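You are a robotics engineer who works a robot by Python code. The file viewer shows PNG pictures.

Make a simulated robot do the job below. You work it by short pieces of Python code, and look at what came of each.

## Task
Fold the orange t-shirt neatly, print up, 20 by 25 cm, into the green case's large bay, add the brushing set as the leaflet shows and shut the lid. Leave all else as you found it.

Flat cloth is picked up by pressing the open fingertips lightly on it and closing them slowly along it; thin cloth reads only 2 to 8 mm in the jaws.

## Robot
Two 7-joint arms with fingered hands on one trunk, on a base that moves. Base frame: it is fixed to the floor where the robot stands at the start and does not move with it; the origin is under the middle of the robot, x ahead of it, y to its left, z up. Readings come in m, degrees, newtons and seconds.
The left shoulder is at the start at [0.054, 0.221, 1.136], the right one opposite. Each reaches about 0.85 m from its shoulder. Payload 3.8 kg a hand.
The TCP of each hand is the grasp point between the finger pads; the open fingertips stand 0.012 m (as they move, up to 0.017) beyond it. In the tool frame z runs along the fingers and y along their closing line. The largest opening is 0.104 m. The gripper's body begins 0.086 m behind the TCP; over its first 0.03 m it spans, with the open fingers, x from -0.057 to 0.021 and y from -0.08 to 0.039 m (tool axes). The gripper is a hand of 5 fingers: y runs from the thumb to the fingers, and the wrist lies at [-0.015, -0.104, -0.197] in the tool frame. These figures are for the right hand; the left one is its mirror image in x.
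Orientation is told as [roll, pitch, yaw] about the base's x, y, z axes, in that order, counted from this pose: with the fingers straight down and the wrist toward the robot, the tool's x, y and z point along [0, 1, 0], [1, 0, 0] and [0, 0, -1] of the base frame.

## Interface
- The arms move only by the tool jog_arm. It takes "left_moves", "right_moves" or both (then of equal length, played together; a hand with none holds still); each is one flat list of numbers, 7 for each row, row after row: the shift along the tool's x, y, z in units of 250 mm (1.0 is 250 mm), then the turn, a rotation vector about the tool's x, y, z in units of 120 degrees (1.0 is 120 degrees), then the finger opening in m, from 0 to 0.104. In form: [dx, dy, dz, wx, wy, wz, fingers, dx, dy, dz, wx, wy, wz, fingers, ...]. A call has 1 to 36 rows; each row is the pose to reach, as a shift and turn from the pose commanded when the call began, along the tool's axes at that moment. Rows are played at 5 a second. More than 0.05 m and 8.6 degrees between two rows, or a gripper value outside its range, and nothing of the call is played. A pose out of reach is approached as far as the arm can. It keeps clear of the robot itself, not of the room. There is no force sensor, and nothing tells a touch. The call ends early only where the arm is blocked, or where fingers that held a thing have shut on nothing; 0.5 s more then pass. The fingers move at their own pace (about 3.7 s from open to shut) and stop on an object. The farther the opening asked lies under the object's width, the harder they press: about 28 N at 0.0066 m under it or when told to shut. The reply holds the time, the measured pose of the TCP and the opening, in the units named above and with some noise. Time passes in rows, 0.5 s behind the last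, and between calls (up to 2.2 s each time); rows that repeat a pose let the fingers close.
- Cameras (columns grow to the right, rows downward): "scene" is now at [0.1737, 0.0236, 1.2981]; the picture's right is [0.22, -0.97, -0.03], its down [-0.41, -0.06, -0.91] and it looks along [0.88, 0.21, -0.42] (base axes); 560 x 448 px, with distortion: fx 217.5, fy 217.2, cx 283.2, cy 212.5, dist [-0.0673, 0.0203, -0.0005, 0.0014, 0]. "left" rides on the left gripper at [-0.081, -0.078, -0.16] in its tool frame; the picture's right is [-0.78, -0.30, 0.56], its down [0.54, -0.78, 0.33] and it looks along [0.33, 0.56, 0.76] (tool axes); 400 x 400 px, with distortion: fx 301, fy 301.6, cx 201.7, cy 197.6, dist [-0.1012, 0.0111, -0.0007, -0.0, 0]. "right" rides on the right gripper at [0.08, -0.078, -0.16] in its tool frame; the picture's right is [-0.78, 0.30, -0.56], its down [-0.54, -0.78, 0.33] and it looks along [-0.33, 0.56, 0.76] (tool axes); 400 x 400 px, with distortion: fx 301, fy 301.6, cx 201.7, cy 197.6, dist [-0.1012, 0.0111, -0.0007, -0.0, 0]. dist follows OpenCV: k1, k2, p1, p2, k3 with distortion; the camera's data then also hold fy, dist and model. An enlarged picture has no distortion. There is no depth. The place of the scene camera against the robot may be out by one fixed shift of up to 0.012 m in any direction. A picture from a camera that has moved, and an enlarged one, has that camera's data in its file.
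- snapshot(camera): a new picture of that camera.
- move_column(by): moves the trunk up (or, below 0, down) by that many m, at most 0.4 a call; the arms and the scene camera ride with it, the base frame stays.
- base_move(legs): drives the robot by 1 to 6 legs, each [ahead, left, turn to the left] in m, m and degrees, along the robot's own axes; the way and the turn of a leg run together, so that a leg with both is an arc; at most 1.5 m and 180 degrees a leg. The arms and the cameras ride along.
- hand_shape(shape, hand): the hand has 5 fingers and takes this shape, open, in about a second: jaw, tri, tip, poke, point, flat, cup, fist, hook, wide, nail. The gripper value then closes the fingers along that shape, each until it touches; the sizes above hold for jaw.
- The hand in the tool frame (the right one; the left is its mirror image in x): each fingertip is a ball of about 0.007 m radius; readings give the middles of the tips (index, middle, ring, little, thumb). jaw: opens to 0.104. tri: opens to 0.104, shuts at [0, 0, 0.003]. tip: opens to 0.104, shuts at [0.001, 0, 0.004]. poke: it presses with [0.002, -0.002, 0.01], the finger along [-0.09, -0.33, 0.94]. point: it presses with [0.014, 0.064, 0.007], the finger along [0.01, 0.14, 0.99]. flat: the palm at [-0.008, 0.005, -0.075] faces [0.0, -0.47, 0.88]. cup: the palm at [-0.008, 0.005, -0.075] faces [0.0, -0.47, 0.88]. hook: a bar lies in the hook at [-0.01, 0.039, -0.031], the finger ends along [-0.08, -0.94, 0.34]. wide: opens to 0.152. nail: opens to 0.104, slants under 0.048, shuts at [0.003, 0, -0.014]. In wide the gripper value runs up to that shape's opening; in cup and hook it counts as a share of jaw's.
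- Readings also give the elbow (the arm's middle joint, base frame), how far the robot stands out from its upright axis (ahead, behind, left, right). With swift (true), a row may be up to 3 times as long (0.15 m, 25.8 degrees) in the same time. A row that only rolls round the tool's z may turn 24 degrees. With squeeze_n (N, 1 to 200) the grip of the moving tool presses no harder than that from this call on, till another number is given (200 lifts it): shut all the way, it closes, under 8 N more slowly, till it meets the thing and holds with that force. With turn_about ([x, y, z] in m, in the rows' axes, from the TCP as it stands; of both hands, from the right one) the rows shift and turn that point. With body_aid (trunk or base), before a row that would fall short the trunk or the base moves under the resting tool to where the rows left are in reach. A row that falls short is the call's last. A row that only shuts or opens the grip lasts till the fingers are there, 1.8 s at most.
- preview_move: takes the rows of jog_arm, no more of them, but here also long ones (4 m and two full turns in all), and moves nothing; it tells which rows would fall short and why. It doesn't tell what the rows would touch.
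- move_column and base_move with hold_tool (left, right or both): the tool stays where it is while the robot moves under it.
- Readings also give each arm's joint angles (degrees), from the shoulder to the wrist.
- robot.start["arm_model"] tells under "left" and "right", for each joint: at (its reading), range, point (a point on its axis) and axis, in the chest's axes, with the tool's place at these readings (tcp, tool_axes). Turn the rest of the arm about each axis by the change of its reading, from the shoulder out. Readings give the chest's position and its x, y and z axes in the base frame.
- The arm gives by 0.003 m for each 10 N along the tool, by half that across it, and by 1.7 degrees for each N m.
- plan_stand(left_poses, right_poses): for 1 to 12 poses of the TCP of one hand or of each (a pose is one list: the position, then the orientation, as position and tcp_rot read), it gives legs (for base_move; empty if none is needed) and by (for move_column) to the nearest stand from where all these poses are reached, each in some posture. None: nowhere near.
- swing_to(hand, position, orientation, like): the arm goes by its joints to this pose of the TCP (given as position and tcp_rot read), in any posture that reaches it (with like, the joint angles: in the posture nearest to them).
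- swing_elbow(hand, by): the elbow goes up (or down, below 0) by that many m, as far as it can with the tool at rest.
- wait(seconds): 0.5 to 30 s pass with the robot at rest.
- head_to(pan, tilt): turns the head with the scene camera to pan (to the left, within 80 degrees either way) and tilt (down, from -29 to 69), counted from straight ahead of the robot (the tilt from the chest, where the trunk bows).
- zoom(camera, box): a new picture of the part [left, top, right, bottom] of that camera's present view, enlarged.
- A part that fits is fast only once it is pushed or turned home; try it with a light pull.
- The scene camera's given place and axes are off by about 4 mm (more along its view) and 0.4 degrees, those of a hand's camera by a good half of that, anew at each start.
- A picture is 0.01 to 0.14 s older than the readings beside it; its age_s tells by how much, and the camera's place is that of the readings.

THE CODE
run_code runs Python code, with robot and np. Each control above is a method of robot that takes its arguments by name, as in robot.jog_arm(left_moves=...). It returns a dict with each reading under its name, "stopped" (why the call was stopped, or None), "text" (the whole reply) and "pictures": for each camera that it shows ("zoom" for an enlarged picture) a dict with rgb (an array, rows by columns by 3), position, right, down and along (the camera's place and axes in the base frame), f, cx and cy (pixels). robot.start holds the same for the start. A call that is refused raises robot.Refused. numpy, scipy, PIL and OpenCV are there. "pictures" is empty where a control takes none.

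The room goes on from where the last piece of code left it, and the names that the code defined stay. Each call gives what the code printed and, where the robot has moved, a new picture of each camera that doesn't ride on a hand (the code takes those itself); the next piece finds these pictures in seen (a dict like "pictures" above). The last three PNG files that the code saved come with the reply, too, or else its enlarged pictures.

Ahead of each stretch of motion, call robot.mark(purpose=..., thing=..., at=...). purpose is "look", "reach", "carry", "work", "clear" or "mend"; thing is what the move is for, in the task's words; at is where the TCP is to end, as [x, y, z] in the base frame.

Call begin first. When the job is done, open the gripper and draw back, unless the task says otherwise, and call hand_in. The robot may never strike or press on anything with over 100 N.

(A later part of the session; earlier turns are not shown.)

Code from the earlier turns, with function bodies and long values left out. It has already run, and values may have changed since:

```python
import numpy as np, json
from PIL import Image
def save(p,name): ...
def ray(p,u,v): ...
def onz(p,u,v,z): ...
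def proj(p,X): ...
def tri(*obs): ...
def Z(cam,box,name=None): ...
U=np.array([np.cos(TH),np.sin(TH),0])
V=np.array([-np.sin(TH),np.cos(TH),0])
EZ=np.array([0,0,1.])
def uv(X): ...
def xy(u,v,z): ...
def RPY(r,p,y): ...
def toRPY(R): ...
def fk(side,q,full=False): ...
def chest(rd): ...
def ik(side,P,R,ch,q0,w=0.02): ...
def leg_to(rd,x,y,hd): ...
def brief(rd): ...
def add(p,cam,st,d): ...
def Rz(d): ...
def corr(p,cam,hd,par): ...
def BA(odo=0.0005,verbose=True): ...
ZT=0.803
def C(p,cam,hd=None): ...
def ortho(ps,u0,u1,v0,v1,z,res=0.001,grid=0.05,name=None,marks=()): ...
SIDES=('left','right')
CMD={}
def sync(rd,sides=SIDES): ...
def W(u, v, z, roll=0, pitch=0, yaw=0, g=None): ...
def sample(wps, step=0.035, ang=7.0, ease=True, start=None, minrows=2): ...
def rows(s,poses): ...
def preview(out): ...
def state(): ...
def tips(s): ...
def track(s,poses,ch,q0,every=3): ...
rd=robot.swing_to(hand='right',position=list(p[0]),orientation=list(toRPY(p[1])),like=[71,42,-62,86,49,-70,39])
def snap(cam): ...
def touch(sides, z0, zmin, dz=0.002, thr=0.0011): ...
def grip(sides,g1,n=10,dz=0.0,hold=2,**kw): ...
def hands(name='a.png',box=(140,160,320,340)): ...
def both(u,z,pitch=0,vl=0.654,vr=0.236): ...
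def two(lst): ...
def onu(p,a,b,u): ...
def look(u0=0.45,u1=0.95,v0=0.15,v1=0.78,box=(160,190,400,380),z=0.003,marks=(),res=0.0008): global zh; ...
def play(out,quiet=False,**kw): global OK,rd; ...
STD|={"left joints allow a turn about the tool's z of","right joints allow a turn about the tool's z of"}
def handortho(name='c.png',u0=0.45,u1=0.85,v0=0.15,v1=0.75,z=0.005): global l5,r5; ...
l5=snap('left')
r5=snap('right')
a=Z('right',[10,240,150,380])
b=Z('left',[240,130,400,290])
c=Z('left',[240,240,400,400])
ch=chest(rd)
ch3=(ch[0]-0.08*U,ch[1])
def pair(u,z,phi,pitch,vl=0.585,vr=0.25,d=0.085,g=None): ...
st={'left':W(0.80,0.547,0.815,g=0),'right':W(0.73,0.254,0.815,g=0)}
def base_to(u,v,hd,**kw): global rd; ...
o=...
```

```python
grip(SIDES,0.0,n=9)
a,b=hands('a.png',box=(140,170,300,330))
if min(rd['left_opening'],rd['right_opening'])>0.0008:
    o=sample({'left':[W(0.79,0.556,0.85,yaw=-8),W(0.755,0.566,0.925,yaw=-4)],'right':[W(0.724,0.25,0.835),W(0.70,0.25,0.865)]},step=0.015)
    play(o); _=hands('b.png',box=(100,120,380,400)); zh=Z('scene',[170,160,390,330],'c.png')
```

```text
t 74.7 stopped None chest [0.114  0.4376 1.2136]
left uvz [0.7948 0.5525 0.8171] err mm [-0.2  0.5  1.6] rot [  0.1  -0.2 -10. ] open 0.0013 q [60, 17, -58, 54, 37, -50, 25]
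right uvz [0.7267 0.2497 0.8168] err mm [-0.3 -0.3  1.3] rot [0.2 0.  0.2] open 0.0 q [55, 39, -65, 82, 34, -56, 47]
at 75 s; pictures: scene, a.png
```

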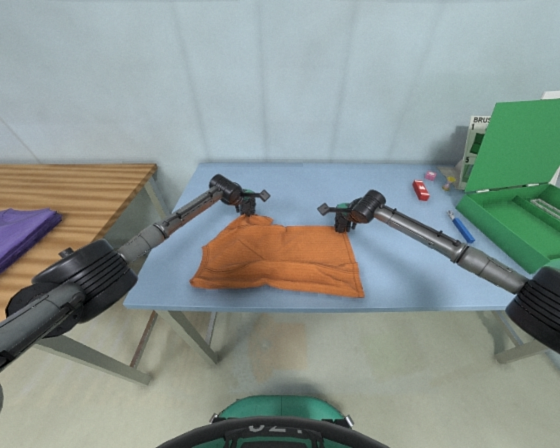

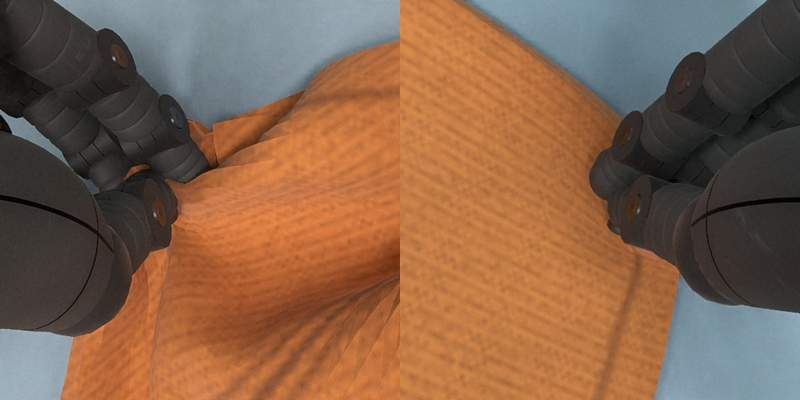

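```python
out={'right':[W(0.727,0.25,0.821,g=0.0),W(0.726,0.25,0.826,g=0.004)]+[W(0.725,0.25,0.826,g=min(0.036,0.006*(i+1)+0.004)) for i in range(7)]}
play(out)
touch(['right'],0.8145,0.808,thr=0.0024,dz=0.001)
a=Z('right',[80,150,260,330])
grip(['right'],0.0,n=11)
b=Z('right',[80,150,260,330]); Image.fromarray(np.hstack([a['rgb'],b['rgb']])).save('a.png'); print(tips('right'))
```

```text
t 78.2 stopped None chest [0.114  0.4376 1.2136]
left uvz [0.7949 0.5526 0.8175] err mm [-0.1  0.6  2. ] rot [  0.2  -0.2 -10. ] open 0.0008 q [60, 17, -58, 54, 37, -50, 25]
right uvz [0.724  0.2495 0.8274] err mm [-1.  -0.5  1.4] rot [0.2 0.  0.2] open 0.0352 q [55, 40, -65, 84, 35, -57, 47]
right cmd 0.8145 lag 1.4 tipz [0.8123 0.812  0.8123] open 0.0352 [0.2 0.  0.2]
right cmd 0.8135 lag 1.7 tipz [0.8116 0.8113 0.8116] open 0.0353 [0.2 0.  0.2]
right cmd 0.8125 lag 2.6 tipz [0.8115 0.8112 0.8123] open 0.0363 [0.2 0.  0.2]
t 83.6 stopped None chest [0.1137 0.438  1.2138]
left uvz [0.7947 0.5527 0.8174] err mm [-0.3  0.7  1.9] rot [  0.1  -0.3 -10. ] open 0.0008 q [60, 17, -58, 54, 37, -50, 25]
right uvz [0.724  0.2506 0.8144] err mm [-1.   0.6  1.9] rot [0.2 0.  0.2] open 0.0051 q [54, 39, -65, 82, 34, -56, 48]
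[[0.7361 0.2526 0.8101]
 [0.7317 0.2387 0.8126]
 [0.7301 0.2236 0.8145]
 [0.7323 0.207  0.8253]
 [0.7254 0.2496 0.815 ]]
at 84 s; pictures: scene, a.png
```

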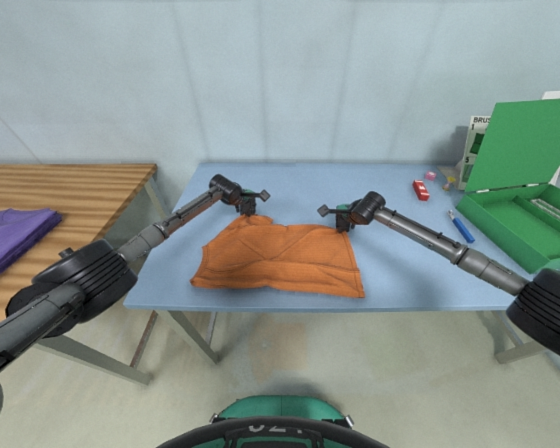

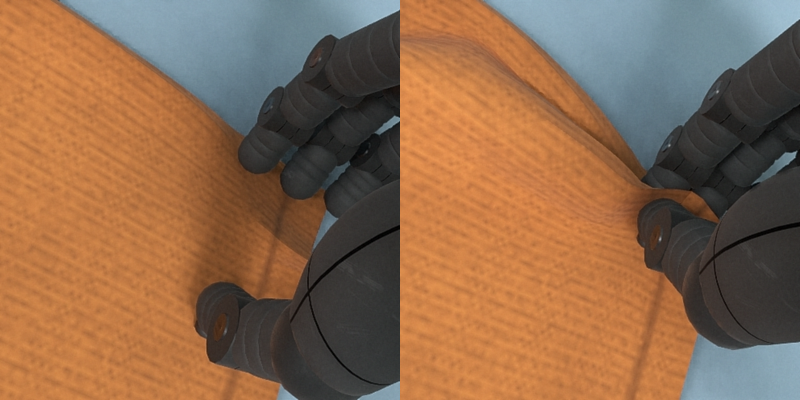

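```python
robot.mark(purpose='mend',thing='orange t-shirt (lift it so the rucks fall out)',at=list(xy(0.57,0.25,1.10)))
o=sample({'left':[W(0.79,0.556,0.85,yaw=-8),W(0.755,0.566,0.925,yaw=-4)],'right':[W(0.724,0.25,0.835),W(0.705,0.25,0.865)]},step=0.015)
play(o); _=hands('b.png',box=(100,120,380,400)); zh=Z('scene',[170,160,390,330],'c.png')
```

```text
t 86.9 stopped None chest [0.1144 0.4375 1.2146]
left uvz [0.7544 0.5656 0.9259] err mm [-0.6 -0.4  0.9] rot [ 0.1 -0.2 -4.2] open 0.0006 q [61, 29, -55, 81, 36, -71, 38]
right uvz [0.7044 0.25   0.8658] err mm [-0.6  0.   0.8] rot [0.2 0.1 0.2] open 0.0047 q [56, 44, -64, 93, 37, -63, 49]
at 87 s; pictures: scene, b.png, c.png
```

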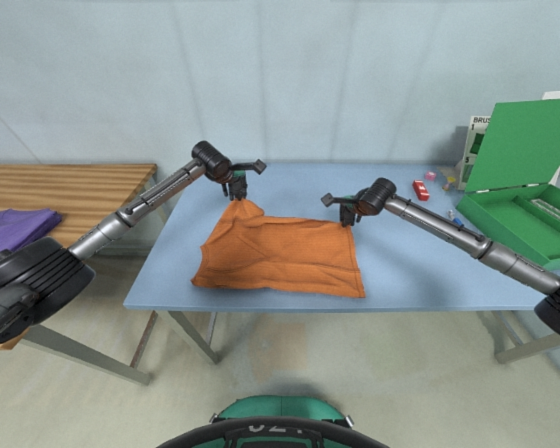

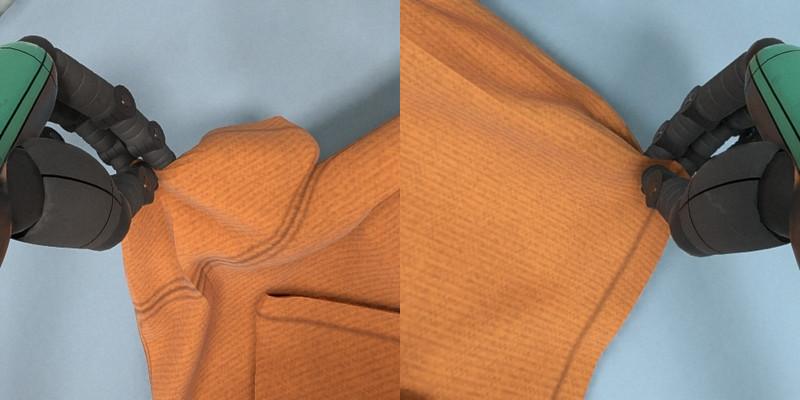

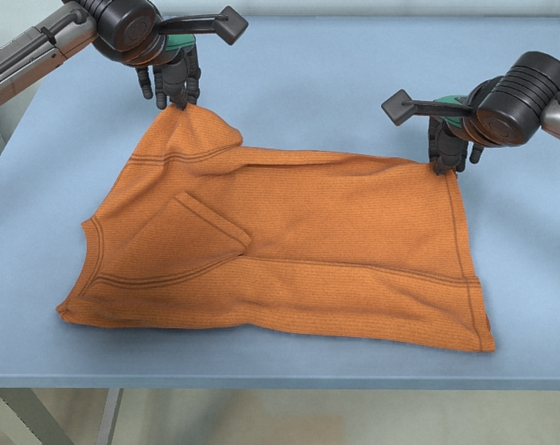

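```python
o=sample(two([pair(0.64,0.935,75,0,0.58,0.248),pair(0.58,1.005,85,-6,0.585,0.246),pair(0.57,1.07,88,-12,0.586,0.246)]),step=0.02)
r_=preview(o)
if 'every row' in r_['text']:
    play(o); l5=snap('left'); r5=snap('right'); Image.fromarray(np.hstack([l5['rgb'],r5['rgb']])).save('a.png'); zh=Z('scene',[150,130,420,345],'c.png')
```

```text
every row is in reach
left fingertips at the last pose, as now bent (base frame): [[0.356, 0.736, 1.153], [0.354, 0.755, 1.153], [0.339, 0.768, 1.155], [0.333, 0.783, 1.168], [0.348, 0.744, 1.158]]
right fingertips at the last pose, as now bent (base frame): [[0.467, 0.426, 1.07], [0.467, 0.411, 1.071], [0.469, 0.396, 1.072], [0.474, 0.381, 1.084], [0.457, 0.419, 1.072]]
t 91.1 stopped None chest [0.1146 0.4375 1.2136]
left uvz [0.5719 0.5855 1.1555] err mm [-1.  -0.5  0.6] rot [  0.1 -12.   -0.2] open 0.0006 q [68, 47, -39, 133, 48, -105, 57]
right uvz [0.5689 0.2463 1.0711] err mm [-1.1  0.3  1.1] rot [  0.2 -12.    0. ] open 0.0046 q [62, 69, -49, 139, 46, -82, 63]
at 93 s; pictures: scene, a.png, c.png
```

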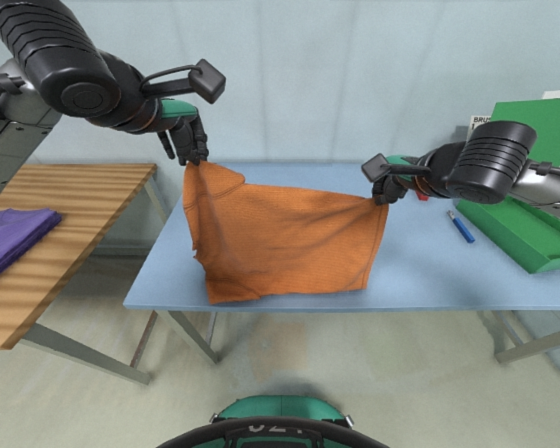

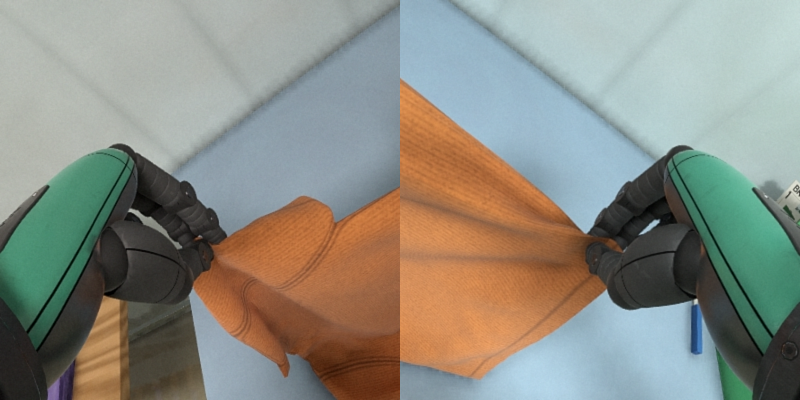

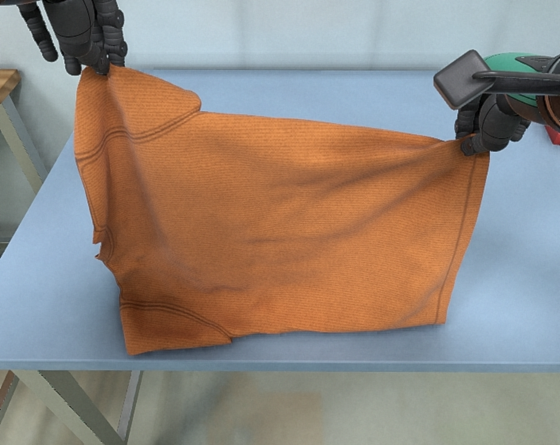

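```python
o=sample(two([pair(0.575,1.225,90,-32,0.586,0.246)]),step=0.02)
r_=preview(o)
if 'every row' in r_['text']:
    play(o); l5=snap('left'); r5=snap('right'); Image.fromarray(np.hstack([l5['rgb'],r5['rgb']])).save('a.png'); zh=Z('scene',[120,60,450,345],'c.png')
```

```text
every row is in reach
left fingertips at the last pose, as now bent (base frame): [[0.358, 0.736, 1.311], [0.356, 0.756, 1.312], [0.341, 0.768, 1.311], [0.331, 0.782, 1.323], [0.349, 0.745, 1.313]]
right fingertips at the last pose, as now bent (base frame): [[0.47, 0.427, 1.228], [0.471, 0.413, 1.229], [0.473, 0.397, 1.229], [0.474, 0.381, 1.24], [0.461, 0.421, 1.227]]
t 95.2 stopped None chest [0.1144 0.4375 1.214 ]
left uvz [0.5742 0.5848 1.3108] err mm [-0.8 -1.2  0.8] rot [  0.3 -31.8  -0.3] open 0.0006 q [88, 44, -37, 130, 46, -107, 54]
right uvz [0.5742 0.2454 1.2256] err mm [-0.8 -0.6  0.6] rot [ -0.1 -32.2   0.1] open 0.0021 q [74, 68, -40, 142, 46, -87, 62]
at 96 s; pictures: scene, a.png, c.png
```

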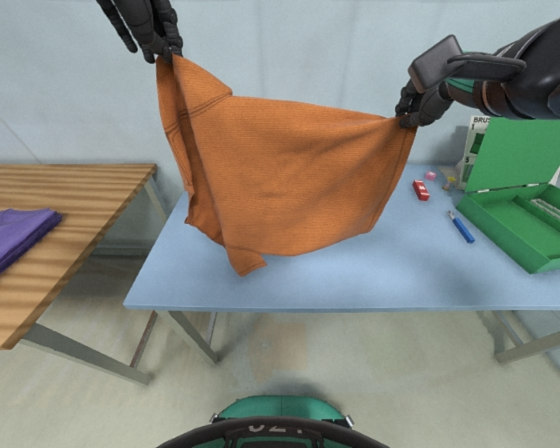

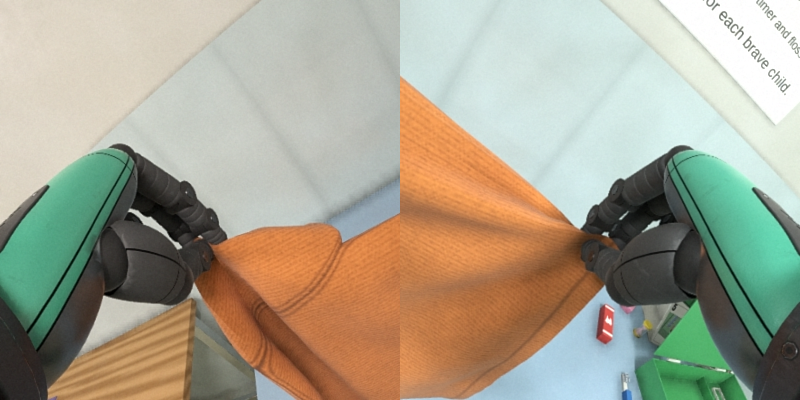

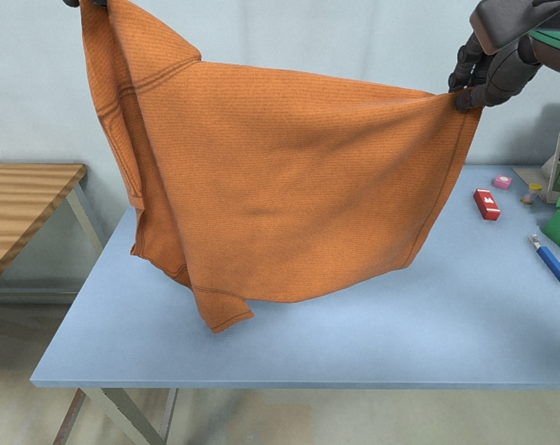

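```python
robot.mark(purpose='work',thing='orange t-shirt (draw it flat over the table edge, print down)',at=list(xy(0.44,0.246,1.05)))
base_to(-0.015,0.442,19.3)
pl=uv(CMD['left'][0]); pr=uv(CMD['right'][0]); print(pl,pr)
o=sample(two([pair(pr[0],1.03,88,-14,pl[1],pr[1])]),step=0.025)
r_=preview(o)
if 'every row' in r_['text']:
    play(o); l5=snap('left'); r5=snap('right'); Image.fromarray(np.hstack([l5['rgb'],r5['rgb']])).save('a.png'); zh=Z('scene',[140,130,430,370],'c.png')
```

```text
base [-0.0204  0.4358] 19.2 stopped None
[0.4341 0.5851 1.3106] [0.4335 0.245  1.2256]
every row is in reach
left fingertips at the last pose, as now bent (base frame): [[0.229, 0.69, 1.113], [0.226, 0.71, 1.113], [0.211, 0.723, 1.115], [0.205, 0.737, 1.128], [0.22, 0.699, 1.117]]
right fingertips at the last pose, as now bent (base frame): [[0.336, 0.386, 1.029], [0.338, 0.366, 1.029], [0.34, 0.35, 1.031], [0.345, 0.335, 1.044], [0.328, 0.377, 1.031]]
t 101.9 stopped None chest [-0.0257  0.4376  1.2147]
left uvz [0.4359 0.5845 1.115 ] err mm [-0.6 -0.6  0.1] rot [ -0.1 -13.9   0. ] open 0.0004 q [68, 54, -48, 136, 44, -96, 63]
right uvz [0.4333 0.2452 1.0308] err mm [-0.3  0.2  0.8] rot [ -0.1 -14.3   0.1] open 0.0019 q [54, 70, -52, 140, 35, -77, 66]
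at 103 s; pictures: scene, a.png, c.png
```

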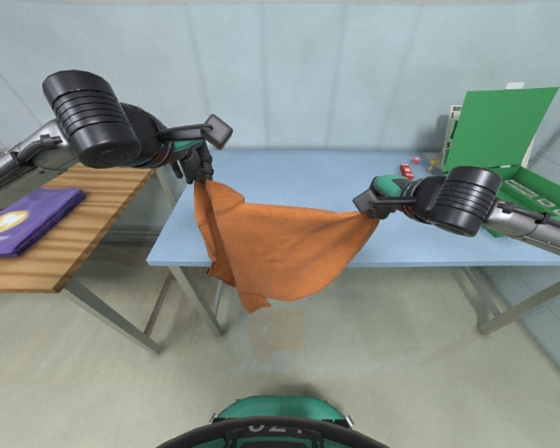

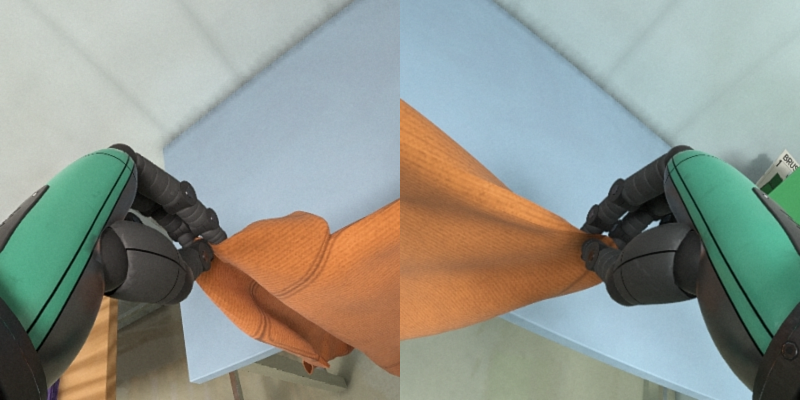

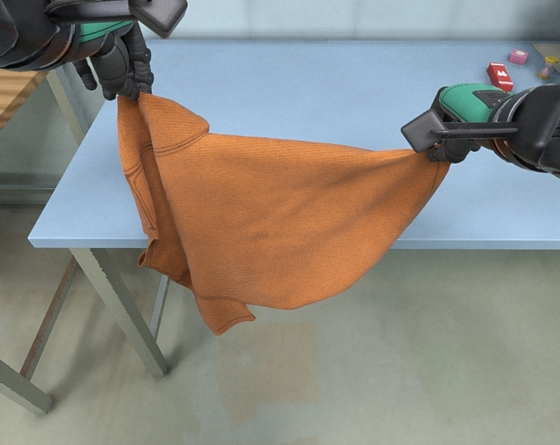

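```python
c=C(zh,'scene')
print(proj(c,[xy(0.433,0.225,0.71),xy(0.463,0.225,0.803),xy(0.433,0.5,0.71)]))
for p in [(445,175),(400,232),(350,285),(292,308),(250,303),(218,335)]: print(p,onu(c,*p,0.44),onu(c,*p,0.41))
a=Z('right',[0,200,230,400]); b=Z('left',[190,190,400,400]); Image.fromarray(np.hstack([b['rgb'],a['rgb']])).save('a.png')
_=Z('scene',[290,190,400,300],'b.png')
```

```text
[[395.9838 288.1312]
 [403.8065 243.1553]
 [239.4358 287.2878]]
(445, 175) [0.44   0.2195 0.989 ] [0.41   0.2382 1.0201]
(400, 232) [0.44   0.2503 0.866 ] [0.41   0.2662 0.9079]
(350, 285) [0.44   0.3044 0.707 ] [0.41   0.3157 0.7628]
(292, 308) [0.44   0.4049 0.617 ] [0.41   0.4074 0.6808]
(250, 303) [0.44   0.4853 0.6367] [0.41   0.4807 0.6987]
(218, 335) [0.44   0.5614 0.4883] [0.41   0.5501 0.5633]
at 104 s; pictures: a.png, b.png
```

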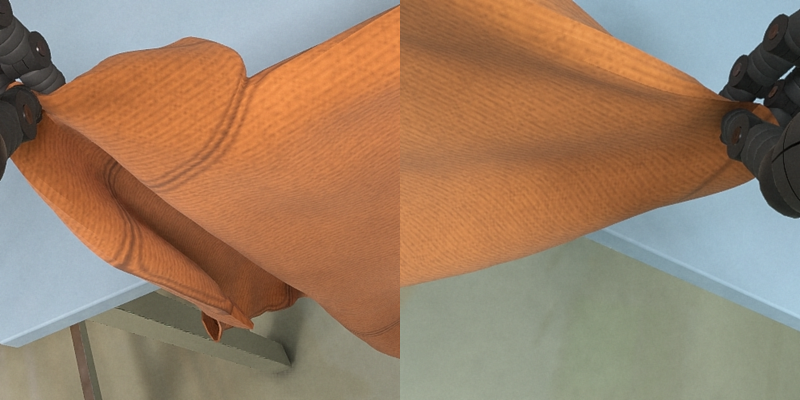

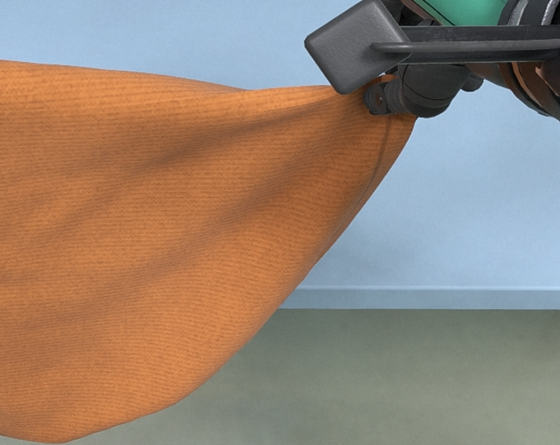

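```python
base_to(-0.10,0.436,19.3)
l5=snap('left'); r5=snap('right'); Image.fromarray(np.hstack([l5['rgb'],r5['rgb']])).save('a.png'); zh=Z('scene',[140,130,430,370],'c.png'); state()
```

```text
base [-0.0977  0.4362] 19.5 stopped None
t 105.5 stopped None chest [-0.106   0.4375  1.2147]
left uvz [0.3554 0.5854 1.1146] err mm [0. 0. 0.] rot [ -0.1 -13.9   0.1] open 0.0004 q [68, 54, -48, 136, 44, -96, 63]
right uvz [0.3528 0.2459 1.0305] err mm [0. 0. 0.] rot [ -0.1 -14.1   0.3] open 0.0019 q [54, 70, -52, 140, 35, -77, 66]
at 107 s; pictures: scene, a.png, c.png
```

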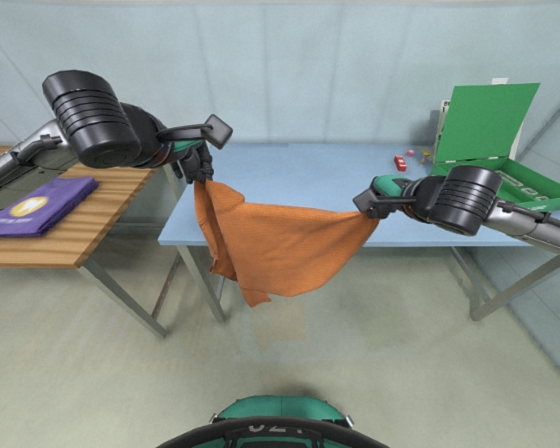

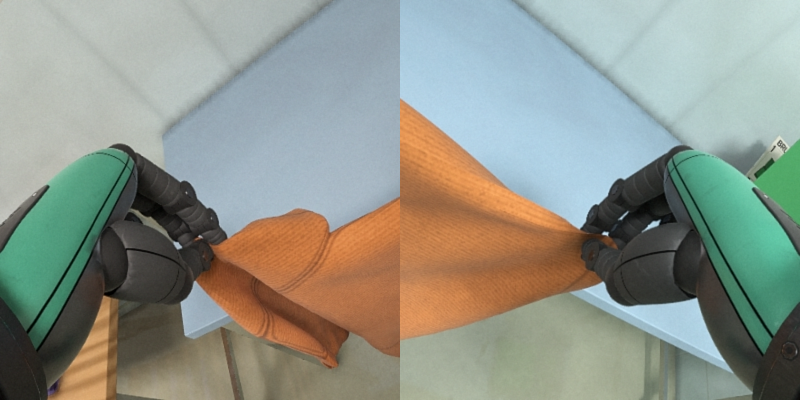

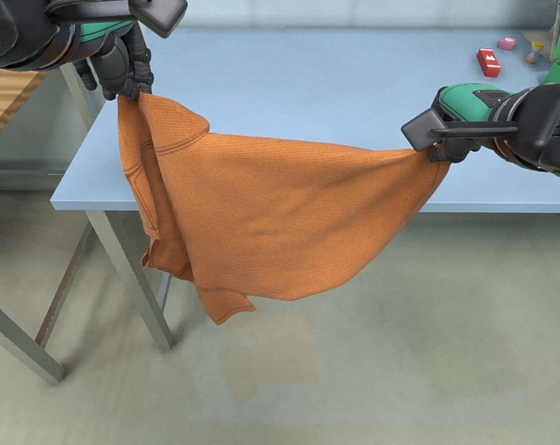

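```python
o=sample({'left':[W(0.355,0.586,1.145,pitch=-20)],'right':[W(0.353,0.241,1.03,pitch=-24,yaw=-12)]},step=0.01,ang=3)
r_=preview(o)
if 'every row' in r_['text']:
    play(o); l5=snap('left'); r5=snap('right'); Image.fromarray(np.hstack([l5['rgb'],r5['rgb']])).save('a.png'); zh=Z('scene',[140,130,430,370],'c.png')
```

```text
every row is in reach
left fingertips at the last pose, as now bent (base frame): [[0.151, 0.664, 1.144], [0.148, 0.684, 1.144], [0.133, 0.696, 1.145], [0.126, 0.711, 1.158], [0.142, 0.673, 1.147]]
right fingertips at the last pose, as now bent (base frame): [[0.265, 0.354, 1.03], [0.261, 0.334, 1.03], [0.259, 0.318, 1.031], [0.259, 0.302, 1.043], [0.254, 0.347, 1.032]]
t 111.7 stopped None chest [-0.107   0.4376  1.2147]
left uvz [0.3539 0.586  1.1457] err mm [-1.1 -0.   0.7] rot [  0. -20.   0.] open 0.0004 q [69, 55, -46, 139, 42, -96, 63]
right uvz [0.3528 0.2409 1.0304] err mm [-0.2 -0.1  0.4] rot [ -0.2 -24.2 -11.9] open 0.0017 q [51, 65, -56, 144, 13, -90, 79]
at 112 s; pictures: scene, a.png, c.png
```

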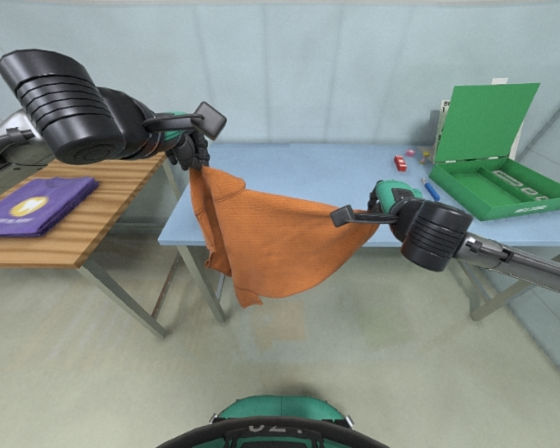

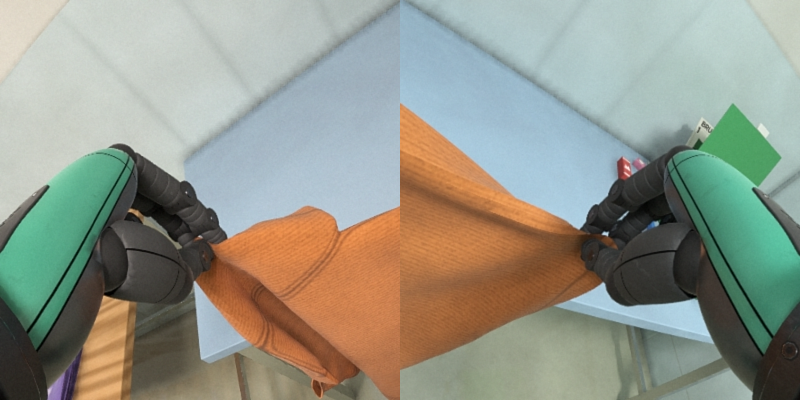

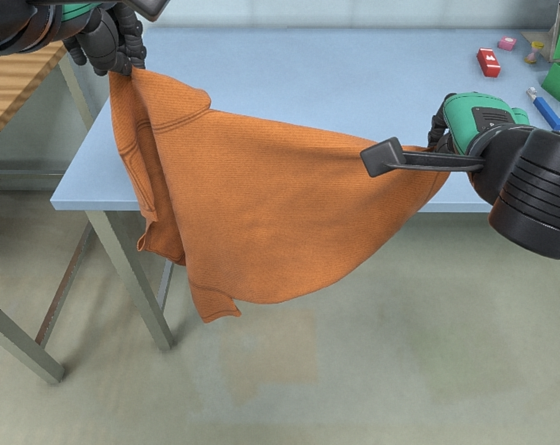

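```python
o=sample(two([pair(0.355,0.895,62,-8,0.589,0.241,d=0.088)]),step=0.025)
r_=preview(o)
if 'every row' in r_['text']:
    play(o)
    base_to(0.125,0.43,19.3); state()
    l5=snap('left'); r5=snap('right'); Image.fromarray(np.hstack([l5['rgb'],r5['rgb']])).save('a.png'); zh=Z('scene',[150,180,410,385],'c.png')
```

```text
every row is in reach
left fingertips at the last pose, as now bent (base frame): [[0.188, 0.681, 0.97], [0.186, 0.7, 0.97], [0.171, 0.713, 0.972], [0.166, 0.728, 0.986], [0.18, 0.69, 0.975]]
right fingertips at the last pose, as now bent (base frame): [[0.264, 0.356, 0.892], [0.265, 0.336, 0.893], [0.267, 0.32, 0.895], [0.273, 0.306, 0.908], [0.256, 0.348, 0.896]]
t 114.7 stopped None chest [-0.107   0.4375  1.2152]
left uvz [0.3958 0.5893 0.9733] err mm [-0.5  0.3  0.6] rot [ 0.1 -8.2 -0.3] open 0.0004 q [54, 54, -58, 125, 31, -79, 62]
right uvz [0.354  0.2411 0.895 ] err mm [-1.   0.1  0. ] rot [ 0.1 -8.   0. ] open 0.0017 q [44, 66, -63, 129, 21, -66, 70]
base [0.1274 0.4282] 18.8 stopped None
t 117.5 stopped None chest [0.1167 0.43   1.2151]
left uvz [0.6212 0.5762 0.9743] err mm [0. 0. 0.] rot [ 0.1 -8.3 -0.9] open 0.0004 q [54, 54, -58, 125, 31, -79, 62]
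right uvz [0.5763 0.2281 0.8962] err mm [0. 0. 0.] rot [ 0.1 -8.1 -0.7] open 0.0017 q [44, 66, -63, 129, 21, -66, 70]
at 119 s; pictures: scene, a.png, c.png
```

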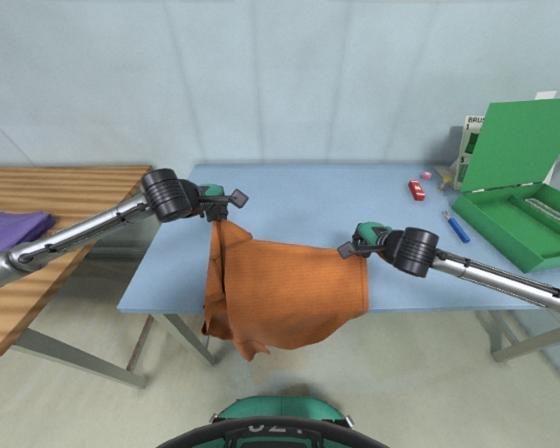

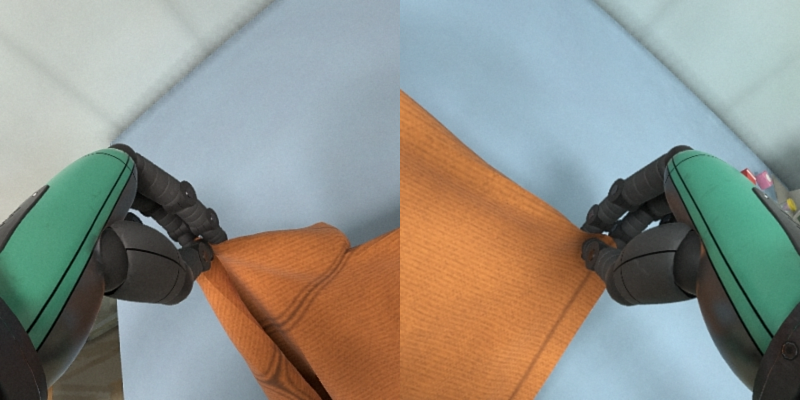

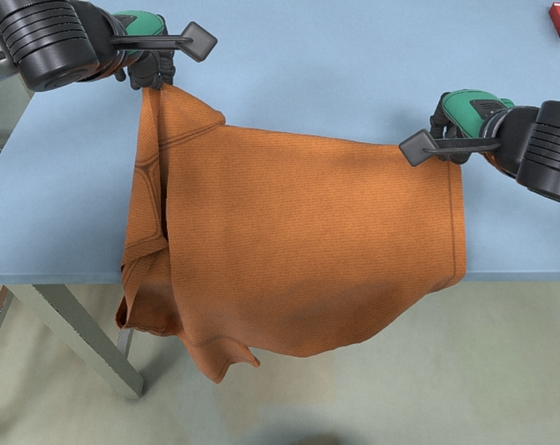

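```python
o=sample(two([pair(0.64,0.875,40,-12,0.545,0.197,d=0.088),pair(0.76,0.865,32,-18,0.485,0.137,d=0.088)]),step=0.02)
r_=preview(o)
if 'every row' in r_['text']:
    play(o)
    l5=snap('left'); r5=snap('right'); Image.fromarray(np.hstack([l5['rgb'],r5['rgb']])).save('a.png'); zh=Z('scene',[190,170,430,360],'c.png')
```

```text
every row is in reach
left fingertips at the last pose, as now bent (base frame): [[0.639, 0.728, 0.909], [0.637, 0.747, 0.909], [0.622, 0.76, 0.91], [0.614, 0.775, 0.923], [0.63, 0.737, 0.912]]
right fingertips at the last pose, as now bent (base frame): [[0.683, 0.393, 0.863], [0.683, 0.373, 0.863], [0.685, 0.357, 0.865], [0.689, 0.342, 0.877], [0.674, 0.385, 0.865]]
t 123.2 stopped None chest [0.119  0.4302 1.2154]
left uvz [0.8363 0.4841 0.9106] err mm [ 1.7 -0.9 -1. ] rot [  0.2 -17.8  -0. ] open 0.0004 q [64, 16, -64, 64, 13, -54, 57]
right uvz [0.7617 0.1376 0.8644] err mm [ 1.7  0.6 -0.6] rot [  0.1 -17.9   0.1] open 0.0017 q [52, 53, -63, 87, 24, -36, 53]
at 124 s; pictures: scene, a.png, c.png
```

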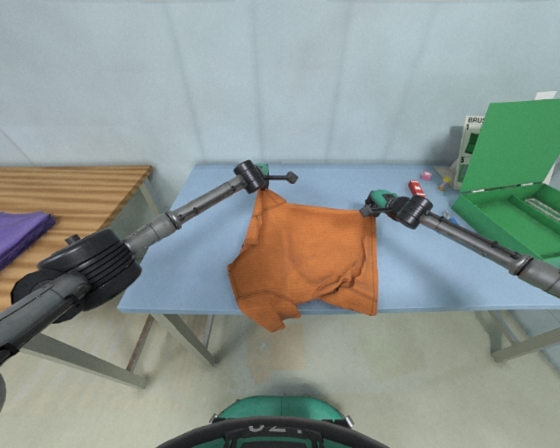

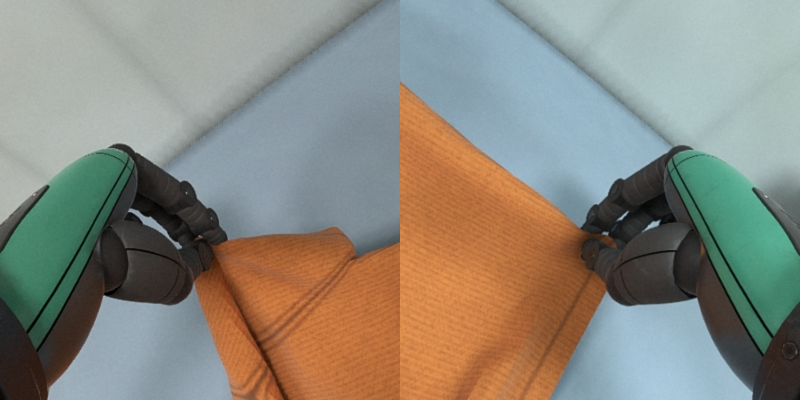

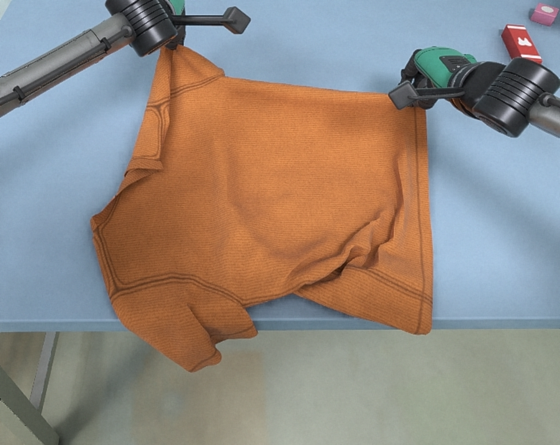

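```python
a=Z('scene',[305,245,395,325],'a.png'); b=Z('scene',[215,185,305,265],'b.png')
_=ortho(C(zh,'scene'),0.38,0.92,0.08,0.68,ZT+0.003,name='c.png',res=0.0008)
```

```text
at 124 s; pictures: a.png, b.png, c.png
```

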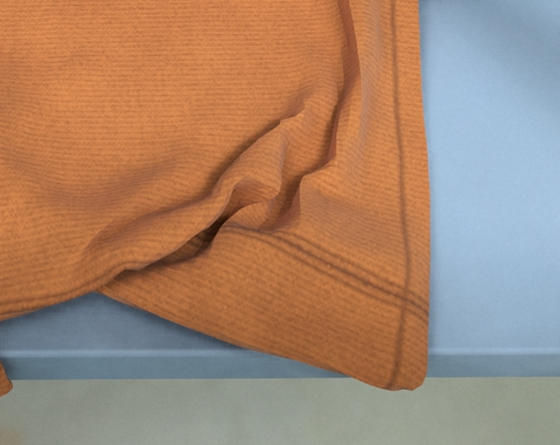

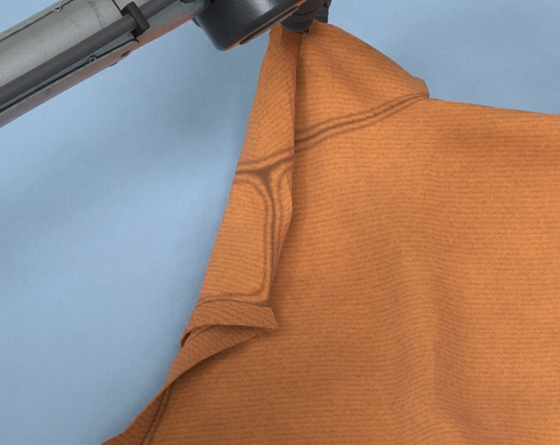

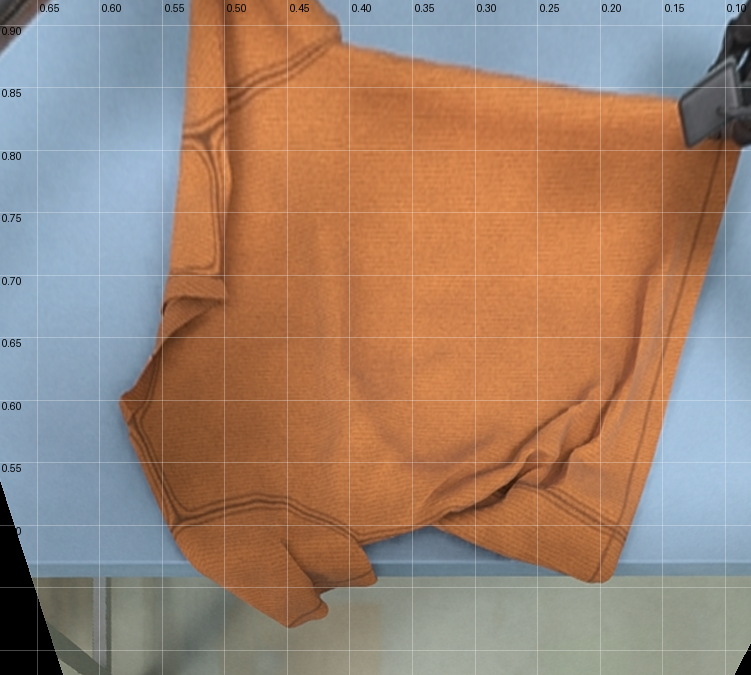

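```python
robot.mark(purpose='mend',thing='orange t-shirt (lift so the pleat drops out)',at=list(xy(0.60,0.17,1.12)))
o=sample(two([pair(0.72,0.95,65,-15,0.495,0.15,d=0.088),pair(0.63,1.05,85,-12,0.51,0.168,d=0.088),pair(0.61,1.13,88,-20,0.515,0.173,d=0.088)]),step=0.025)
r_=preview(o)
if 'every row' in r_['text']:
    play(o)
    l5=snap('left'); r5=snap('right'); Image.fromarray(np.hstack([l5['rgb'],r5['rgb']])).save('a.png'); zh=Z('scene',[180,110,470,345],'c.png')
```

```text
every row is in reach
left fingertips at the last pose, as now bent (base frame): [[0.42, 0.684, 1.216], [0.418, 0.703, 1.216], [0.403, 0.716, 1.217], [0.395, 0.73, 1.23], [0.412, 0.692, 1.219]]
right fingertips at the last pose, as now bent (base frame): [[0.53, 0.378, 1.128], [0.53, 0.358, 1.128], [0.532, 0.341, 1.13], [0.535, 0.327, 1.142], [0.521, 0.369, 1.131]]
t 127.9 stopped None chest [0.119  0.4302 1.2153]
left uvz [0.6156 0.5152 1.2173] err mm [ 2.5  0.2 -0.6] rot [ -0.  -19.7  -0.1] open 0.0004 q [81, 34, -47, 123, 39, -108, 58]
right uvz [0.612  0.1731 1.1295] err mm [ 2.   0.1 -0.5] rot [ -0.2 -19.9   0. ] open 0.0017 q [67, 79, -48, 133, 51, -69, 55]
at 129 s; pictures: scene, a.png, c.png
```

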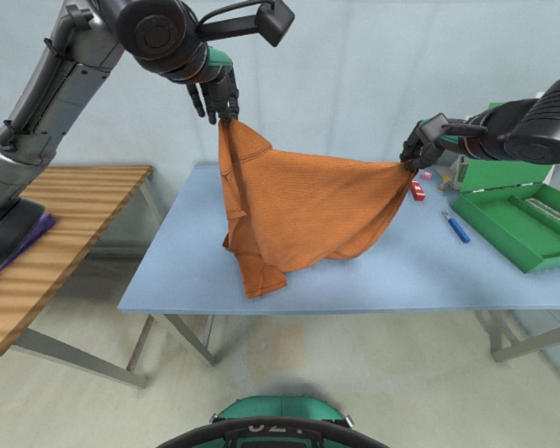

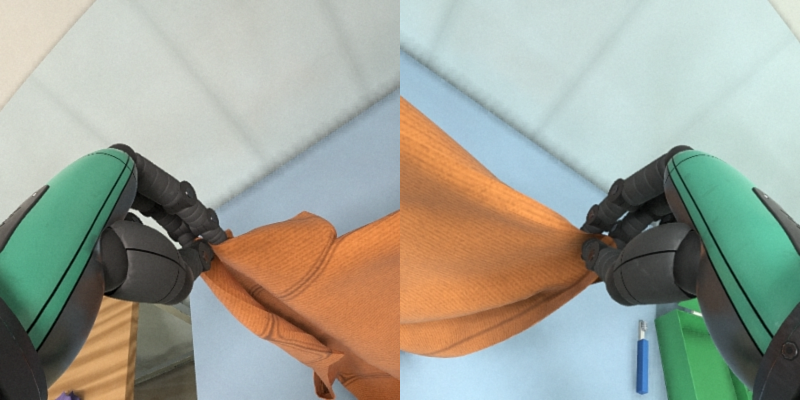

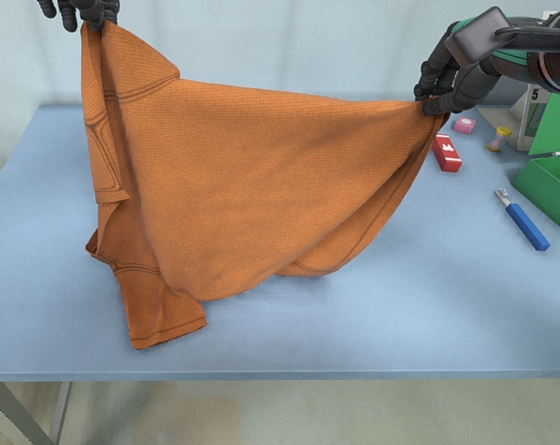

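```python
za=Z('scene',[310,140,450,270],'a.png'); zb=Z('right',[0,190,230,400],'b.png'); zc=Z('scene',[200,190,330,310],'c.png')
```

```text
at 130 s; pictures: a.png, b.png, c.png
```

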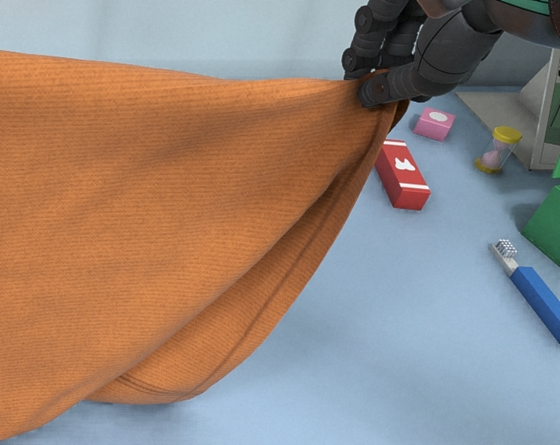

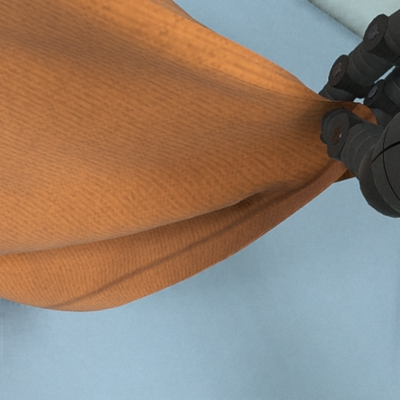

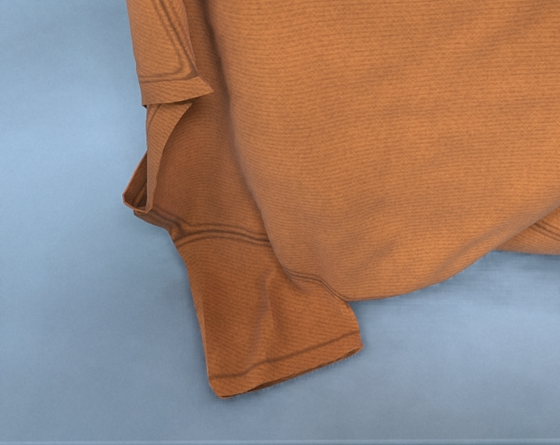

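```python
la=Z('left',[190,190,400,400],'a.png'); sa=Z('scene',[200,100,320,240],'b.png')
print(tips('left')[4],tips('right')[4])
```

```text
[0.6177 0.5167 1.2189] [0.6135 0.1759 1.1309]
at 130 s; pictures: a.png, b.png
```

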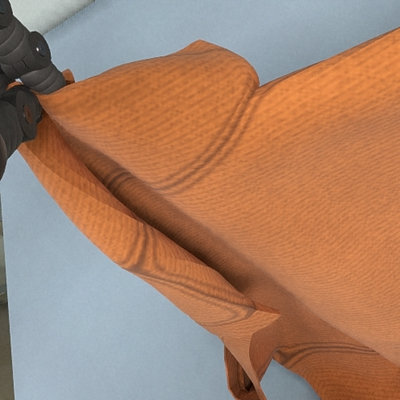

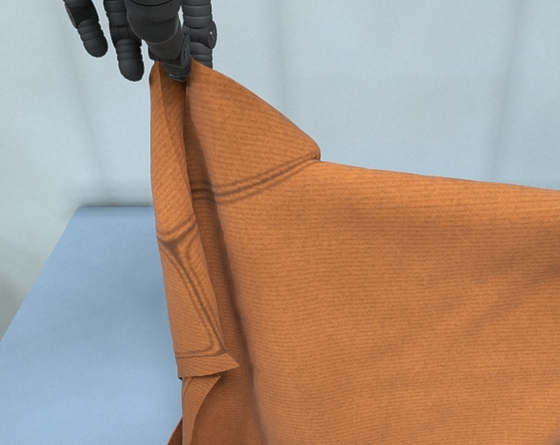

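```python
A=uv(tri((C(la,'left'),260,87),(C(sa,'scene'),319,158))[0]); print('far armpit',A,np.linalg.norm(A-tips('right')[4]),np.linalg.norm(A-tips('left')[4]))
print('shoulder',uv(tri((C(la,'left'),135,255),(C(sa,'scene'),172,243))[0]))
print('neck tip',uv(tri((C(la,'left'),281,314),(C(sa,'scene'),239,366))[0]))
print('near armpit',uv(onz(C(zc,'scene'),348,302,0.81)),'sleeve tip',uv(onz(C(zc,'scene'),218,397,0.806)))
print('hem bottom',uv(onz(C(za,'scene'),190,400,0.806)))
```

```text
far armpit [0.619  0.4445 1.1606] 0.27036090445836464 0.09278280096448449
shoulder [0.6048 0.5365 1.1104]
neck tip [0.5931 0.5046 1.0154]
near armpit [0.5748 0.4216 0.81  ] sleeve tip [0.5018 0.5134 0.806 ]
hem bottom [0.6254 0.2049 0.806 ]
at 130 s; pictures: none, as the robot has not moved
```

```python
s=C(seen['scene'],'scene'); b=rd['robot x, y, heading']; bu=uv([b[0],b[1],0]); print('base',bu)
zb=Z('scene',[180,330,380,448],'a.png')
print('leg foot',uv(onz(s,211,364,0)),'leg top',uv(onz(s,160,317,0.77)))
for z in (0.15,0.3,0.45):
    print(z,[ (uv(onz(s,*p,z))-bu).round(3) for p in [(280,396),(240,400),(213,418),(350,420)]])
ch=chest(rd)
def chat(u,v,dz=0): return (ch[0]+(u-bu[0])*U+(v-bu[1])*V+dz*EZ,ch[1])
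c2=chat(0.22,0.46)
for name,s_,p in [('far L',  'left',W(0.865,0.62,0.815,yaw=-90)),('far L60','left',W(0.865,0.62,0.815,yaw=-60)),('far L0','left',W(0.865,0.62,0.815)),('near R','right',W(0.645,0.62,0.815,yaw=90)),('near R60','right',W(0.645,0.62,0.815,yaw=60)),('near R0','right',W(0.645,0.62,0.815)),
   ('far R','right',W(0.865,0.62,0.815,yaw=30)),('near L','left',W(0.645,0.62,0.815,yaw=-30)),
   ('hang L','left',W(0.865,0.55,1.30,pitch=-35,yaw=-60)),('hang R','right',W(0.645,0.55,1.30,pitch=-35,yaw=60))]:
    q,e,a=ik(s_,p[0],p[1],c2,[60,40,-60,80,40,-60,40]); print(name,q.round(0),round(e,4),round(a,1))
```

```text
base [0.1277 0.4282 0.    ]
leg foot [0.5177 0.8035 0.    ] leg top [0.463  0.7448 0.77  ]
0.15 [array([0.241, 0.008, 0.15 ]), array([0.227, 0.179, 0.15 ]), array([0.168, 0.282, 0.15 ]), array([ 0.16 , -0.278,  0.15 ])]
0.3 [array([0.225, 0.006, 0.3  ]), array([0.213, 0.156, 0.3  ]), array([0.161, 0.246, 0.3  ]), array([ 0.155, -0.244,  0.3  ])]
0.45 [array([0.209, 0.005, 0.45 ]), array([0.198, 0.133, 0.45 ]), array([0.154, 0.21 , 0.45 ]), array([ 0.149, -0.209,  0.45 ])]
far L [  74.    9.  -69.   11.  107.  -71. -100.] 0.0168 5.2
far L60 [ 61.  18. -44.  36.  77. -61. -61.] 0.0 0.0
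far L0 [ 58.  29. -64.  68.  34. -55.  43.] 0.0 0.0
near R [ 54.   5. -71.  73.  68. -59. -35.] 0.0 0.0
near R60 [ 56.  10. -80.  85.  43. -53.  15.] 0.0 0.0
near R0 [ 52.  -3. -83.  82.  11. -86.  82.] 0.0 0.0
far R [ 73. -20. -90.  17.  65. -33.  16.] 0.0188 3.9
near L [ 43.  64. -70. 119.  37. -45.  36.] 0.0 0.0
hang L [ 85.  23. -27.  63.  87. -73. -32.] 0.0 0.0
hang R [ 83.  26. -44. 115.  70. -65.  22.] 0.0 0.0
at 130 s; pictures: a.png
```

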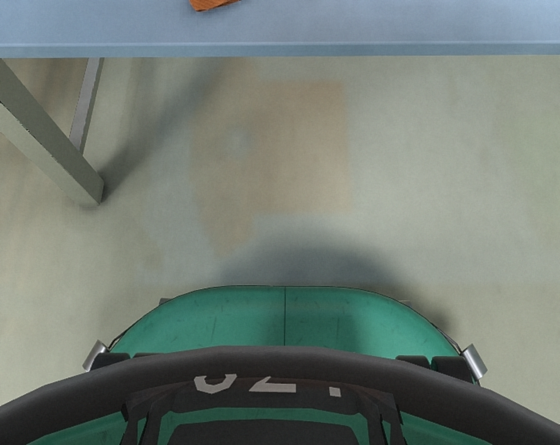

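```python
robot.mark(purpose='mend',thing='orange t-shirt (lay it down, collar edge first)',at=list(xy(0.975,0.53,0.86)))
o=sample({'left':[W(0.72,0.53,1.115,pitch=-20),W(0.84,0.545,1.0,pitch=-25)],'right':[W(0.665,0.18,1.14,pitch=-20),W(0.74,0.24,1.15,pitch=-20)]},step=0.025)
print([round(float(np.linalg.norm(a[0]-b[0])),3) for a,b in zip(o['left'],o['right'])])
r_=preview(o)
if 'every row' in r_['text']:
    play(o)
    base_to(0.22,0.46,19.3,hold_tool='both'); state()
    l5=snap('left'); r5=snap('right'); Image.fromarray(np.hstack([l5['rgb'],r5['rgb']])).save('a.png'); zh=Z('scene',[180,110,470,345],'c.png')
```

```text
[0.353, 0.353, 0.353, 0.353, 0.353, 0.354, 0.355, 0.356, 0.357, 0.357, 0.356, 0.355, 0.355, 0.354, 0.354]
every row is in reach
left fingertips at the last pose, as now bent (base frame): [[0.624, 0.787, 0.998], [0.622, 0.806, 0.999], [0.607, 0.819, 0.999], [0.598, 0.833, 1.011], [0.615, 0.795, 1.001]]
right fingertips at the last pose, as now bent (base frame): [[0.63, 0.484, 1.148], [0.631, 0.464, 1.148], [0.632, 0.448, 1.15], [0.636, 0.433, 1.162], [0.621, 0.475, 1.15]]
t 134.0 stopped None chest [0.1187 0.4301 1.2153]
left uvz [0.8414 0.5445 0.9986] err mm [ 1.4 -0.5 -1.4] rot [ -0.  -24.9  -0.3] open 0.0004 q [65, 28, -59, 79, 15, -55, 53]
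right uvz [0.7419 0.2401 1.149 ] err mm [ 1.9  0.1 -1. ] rot [ -0.3 -19.9   0.2] open 0.0017 q [78, 47, -55, 104, 41, -76, 47]
base [0.2142 0.4632] 19.3 stopped None
t 137.2 stopped None chest [0.2095 0.4616 1.2154]
left uvz [0.8397 0.5454 0.9987] err mm [0. 0. 0.] rot [ -0.  -24.9  -0.1] open 0.0004 q [59, 33, -60, 102, 9, -69, 62]
right uvz [0.7402 0.2407 1.1486] err mm [0. 0. 0.] rot [ -0.2 -20.    0.2] open 0.0017 q [72, 65, -50, 126, 48, -78, 54]
at 138 s; pictures: scene, a.png, c.png
```

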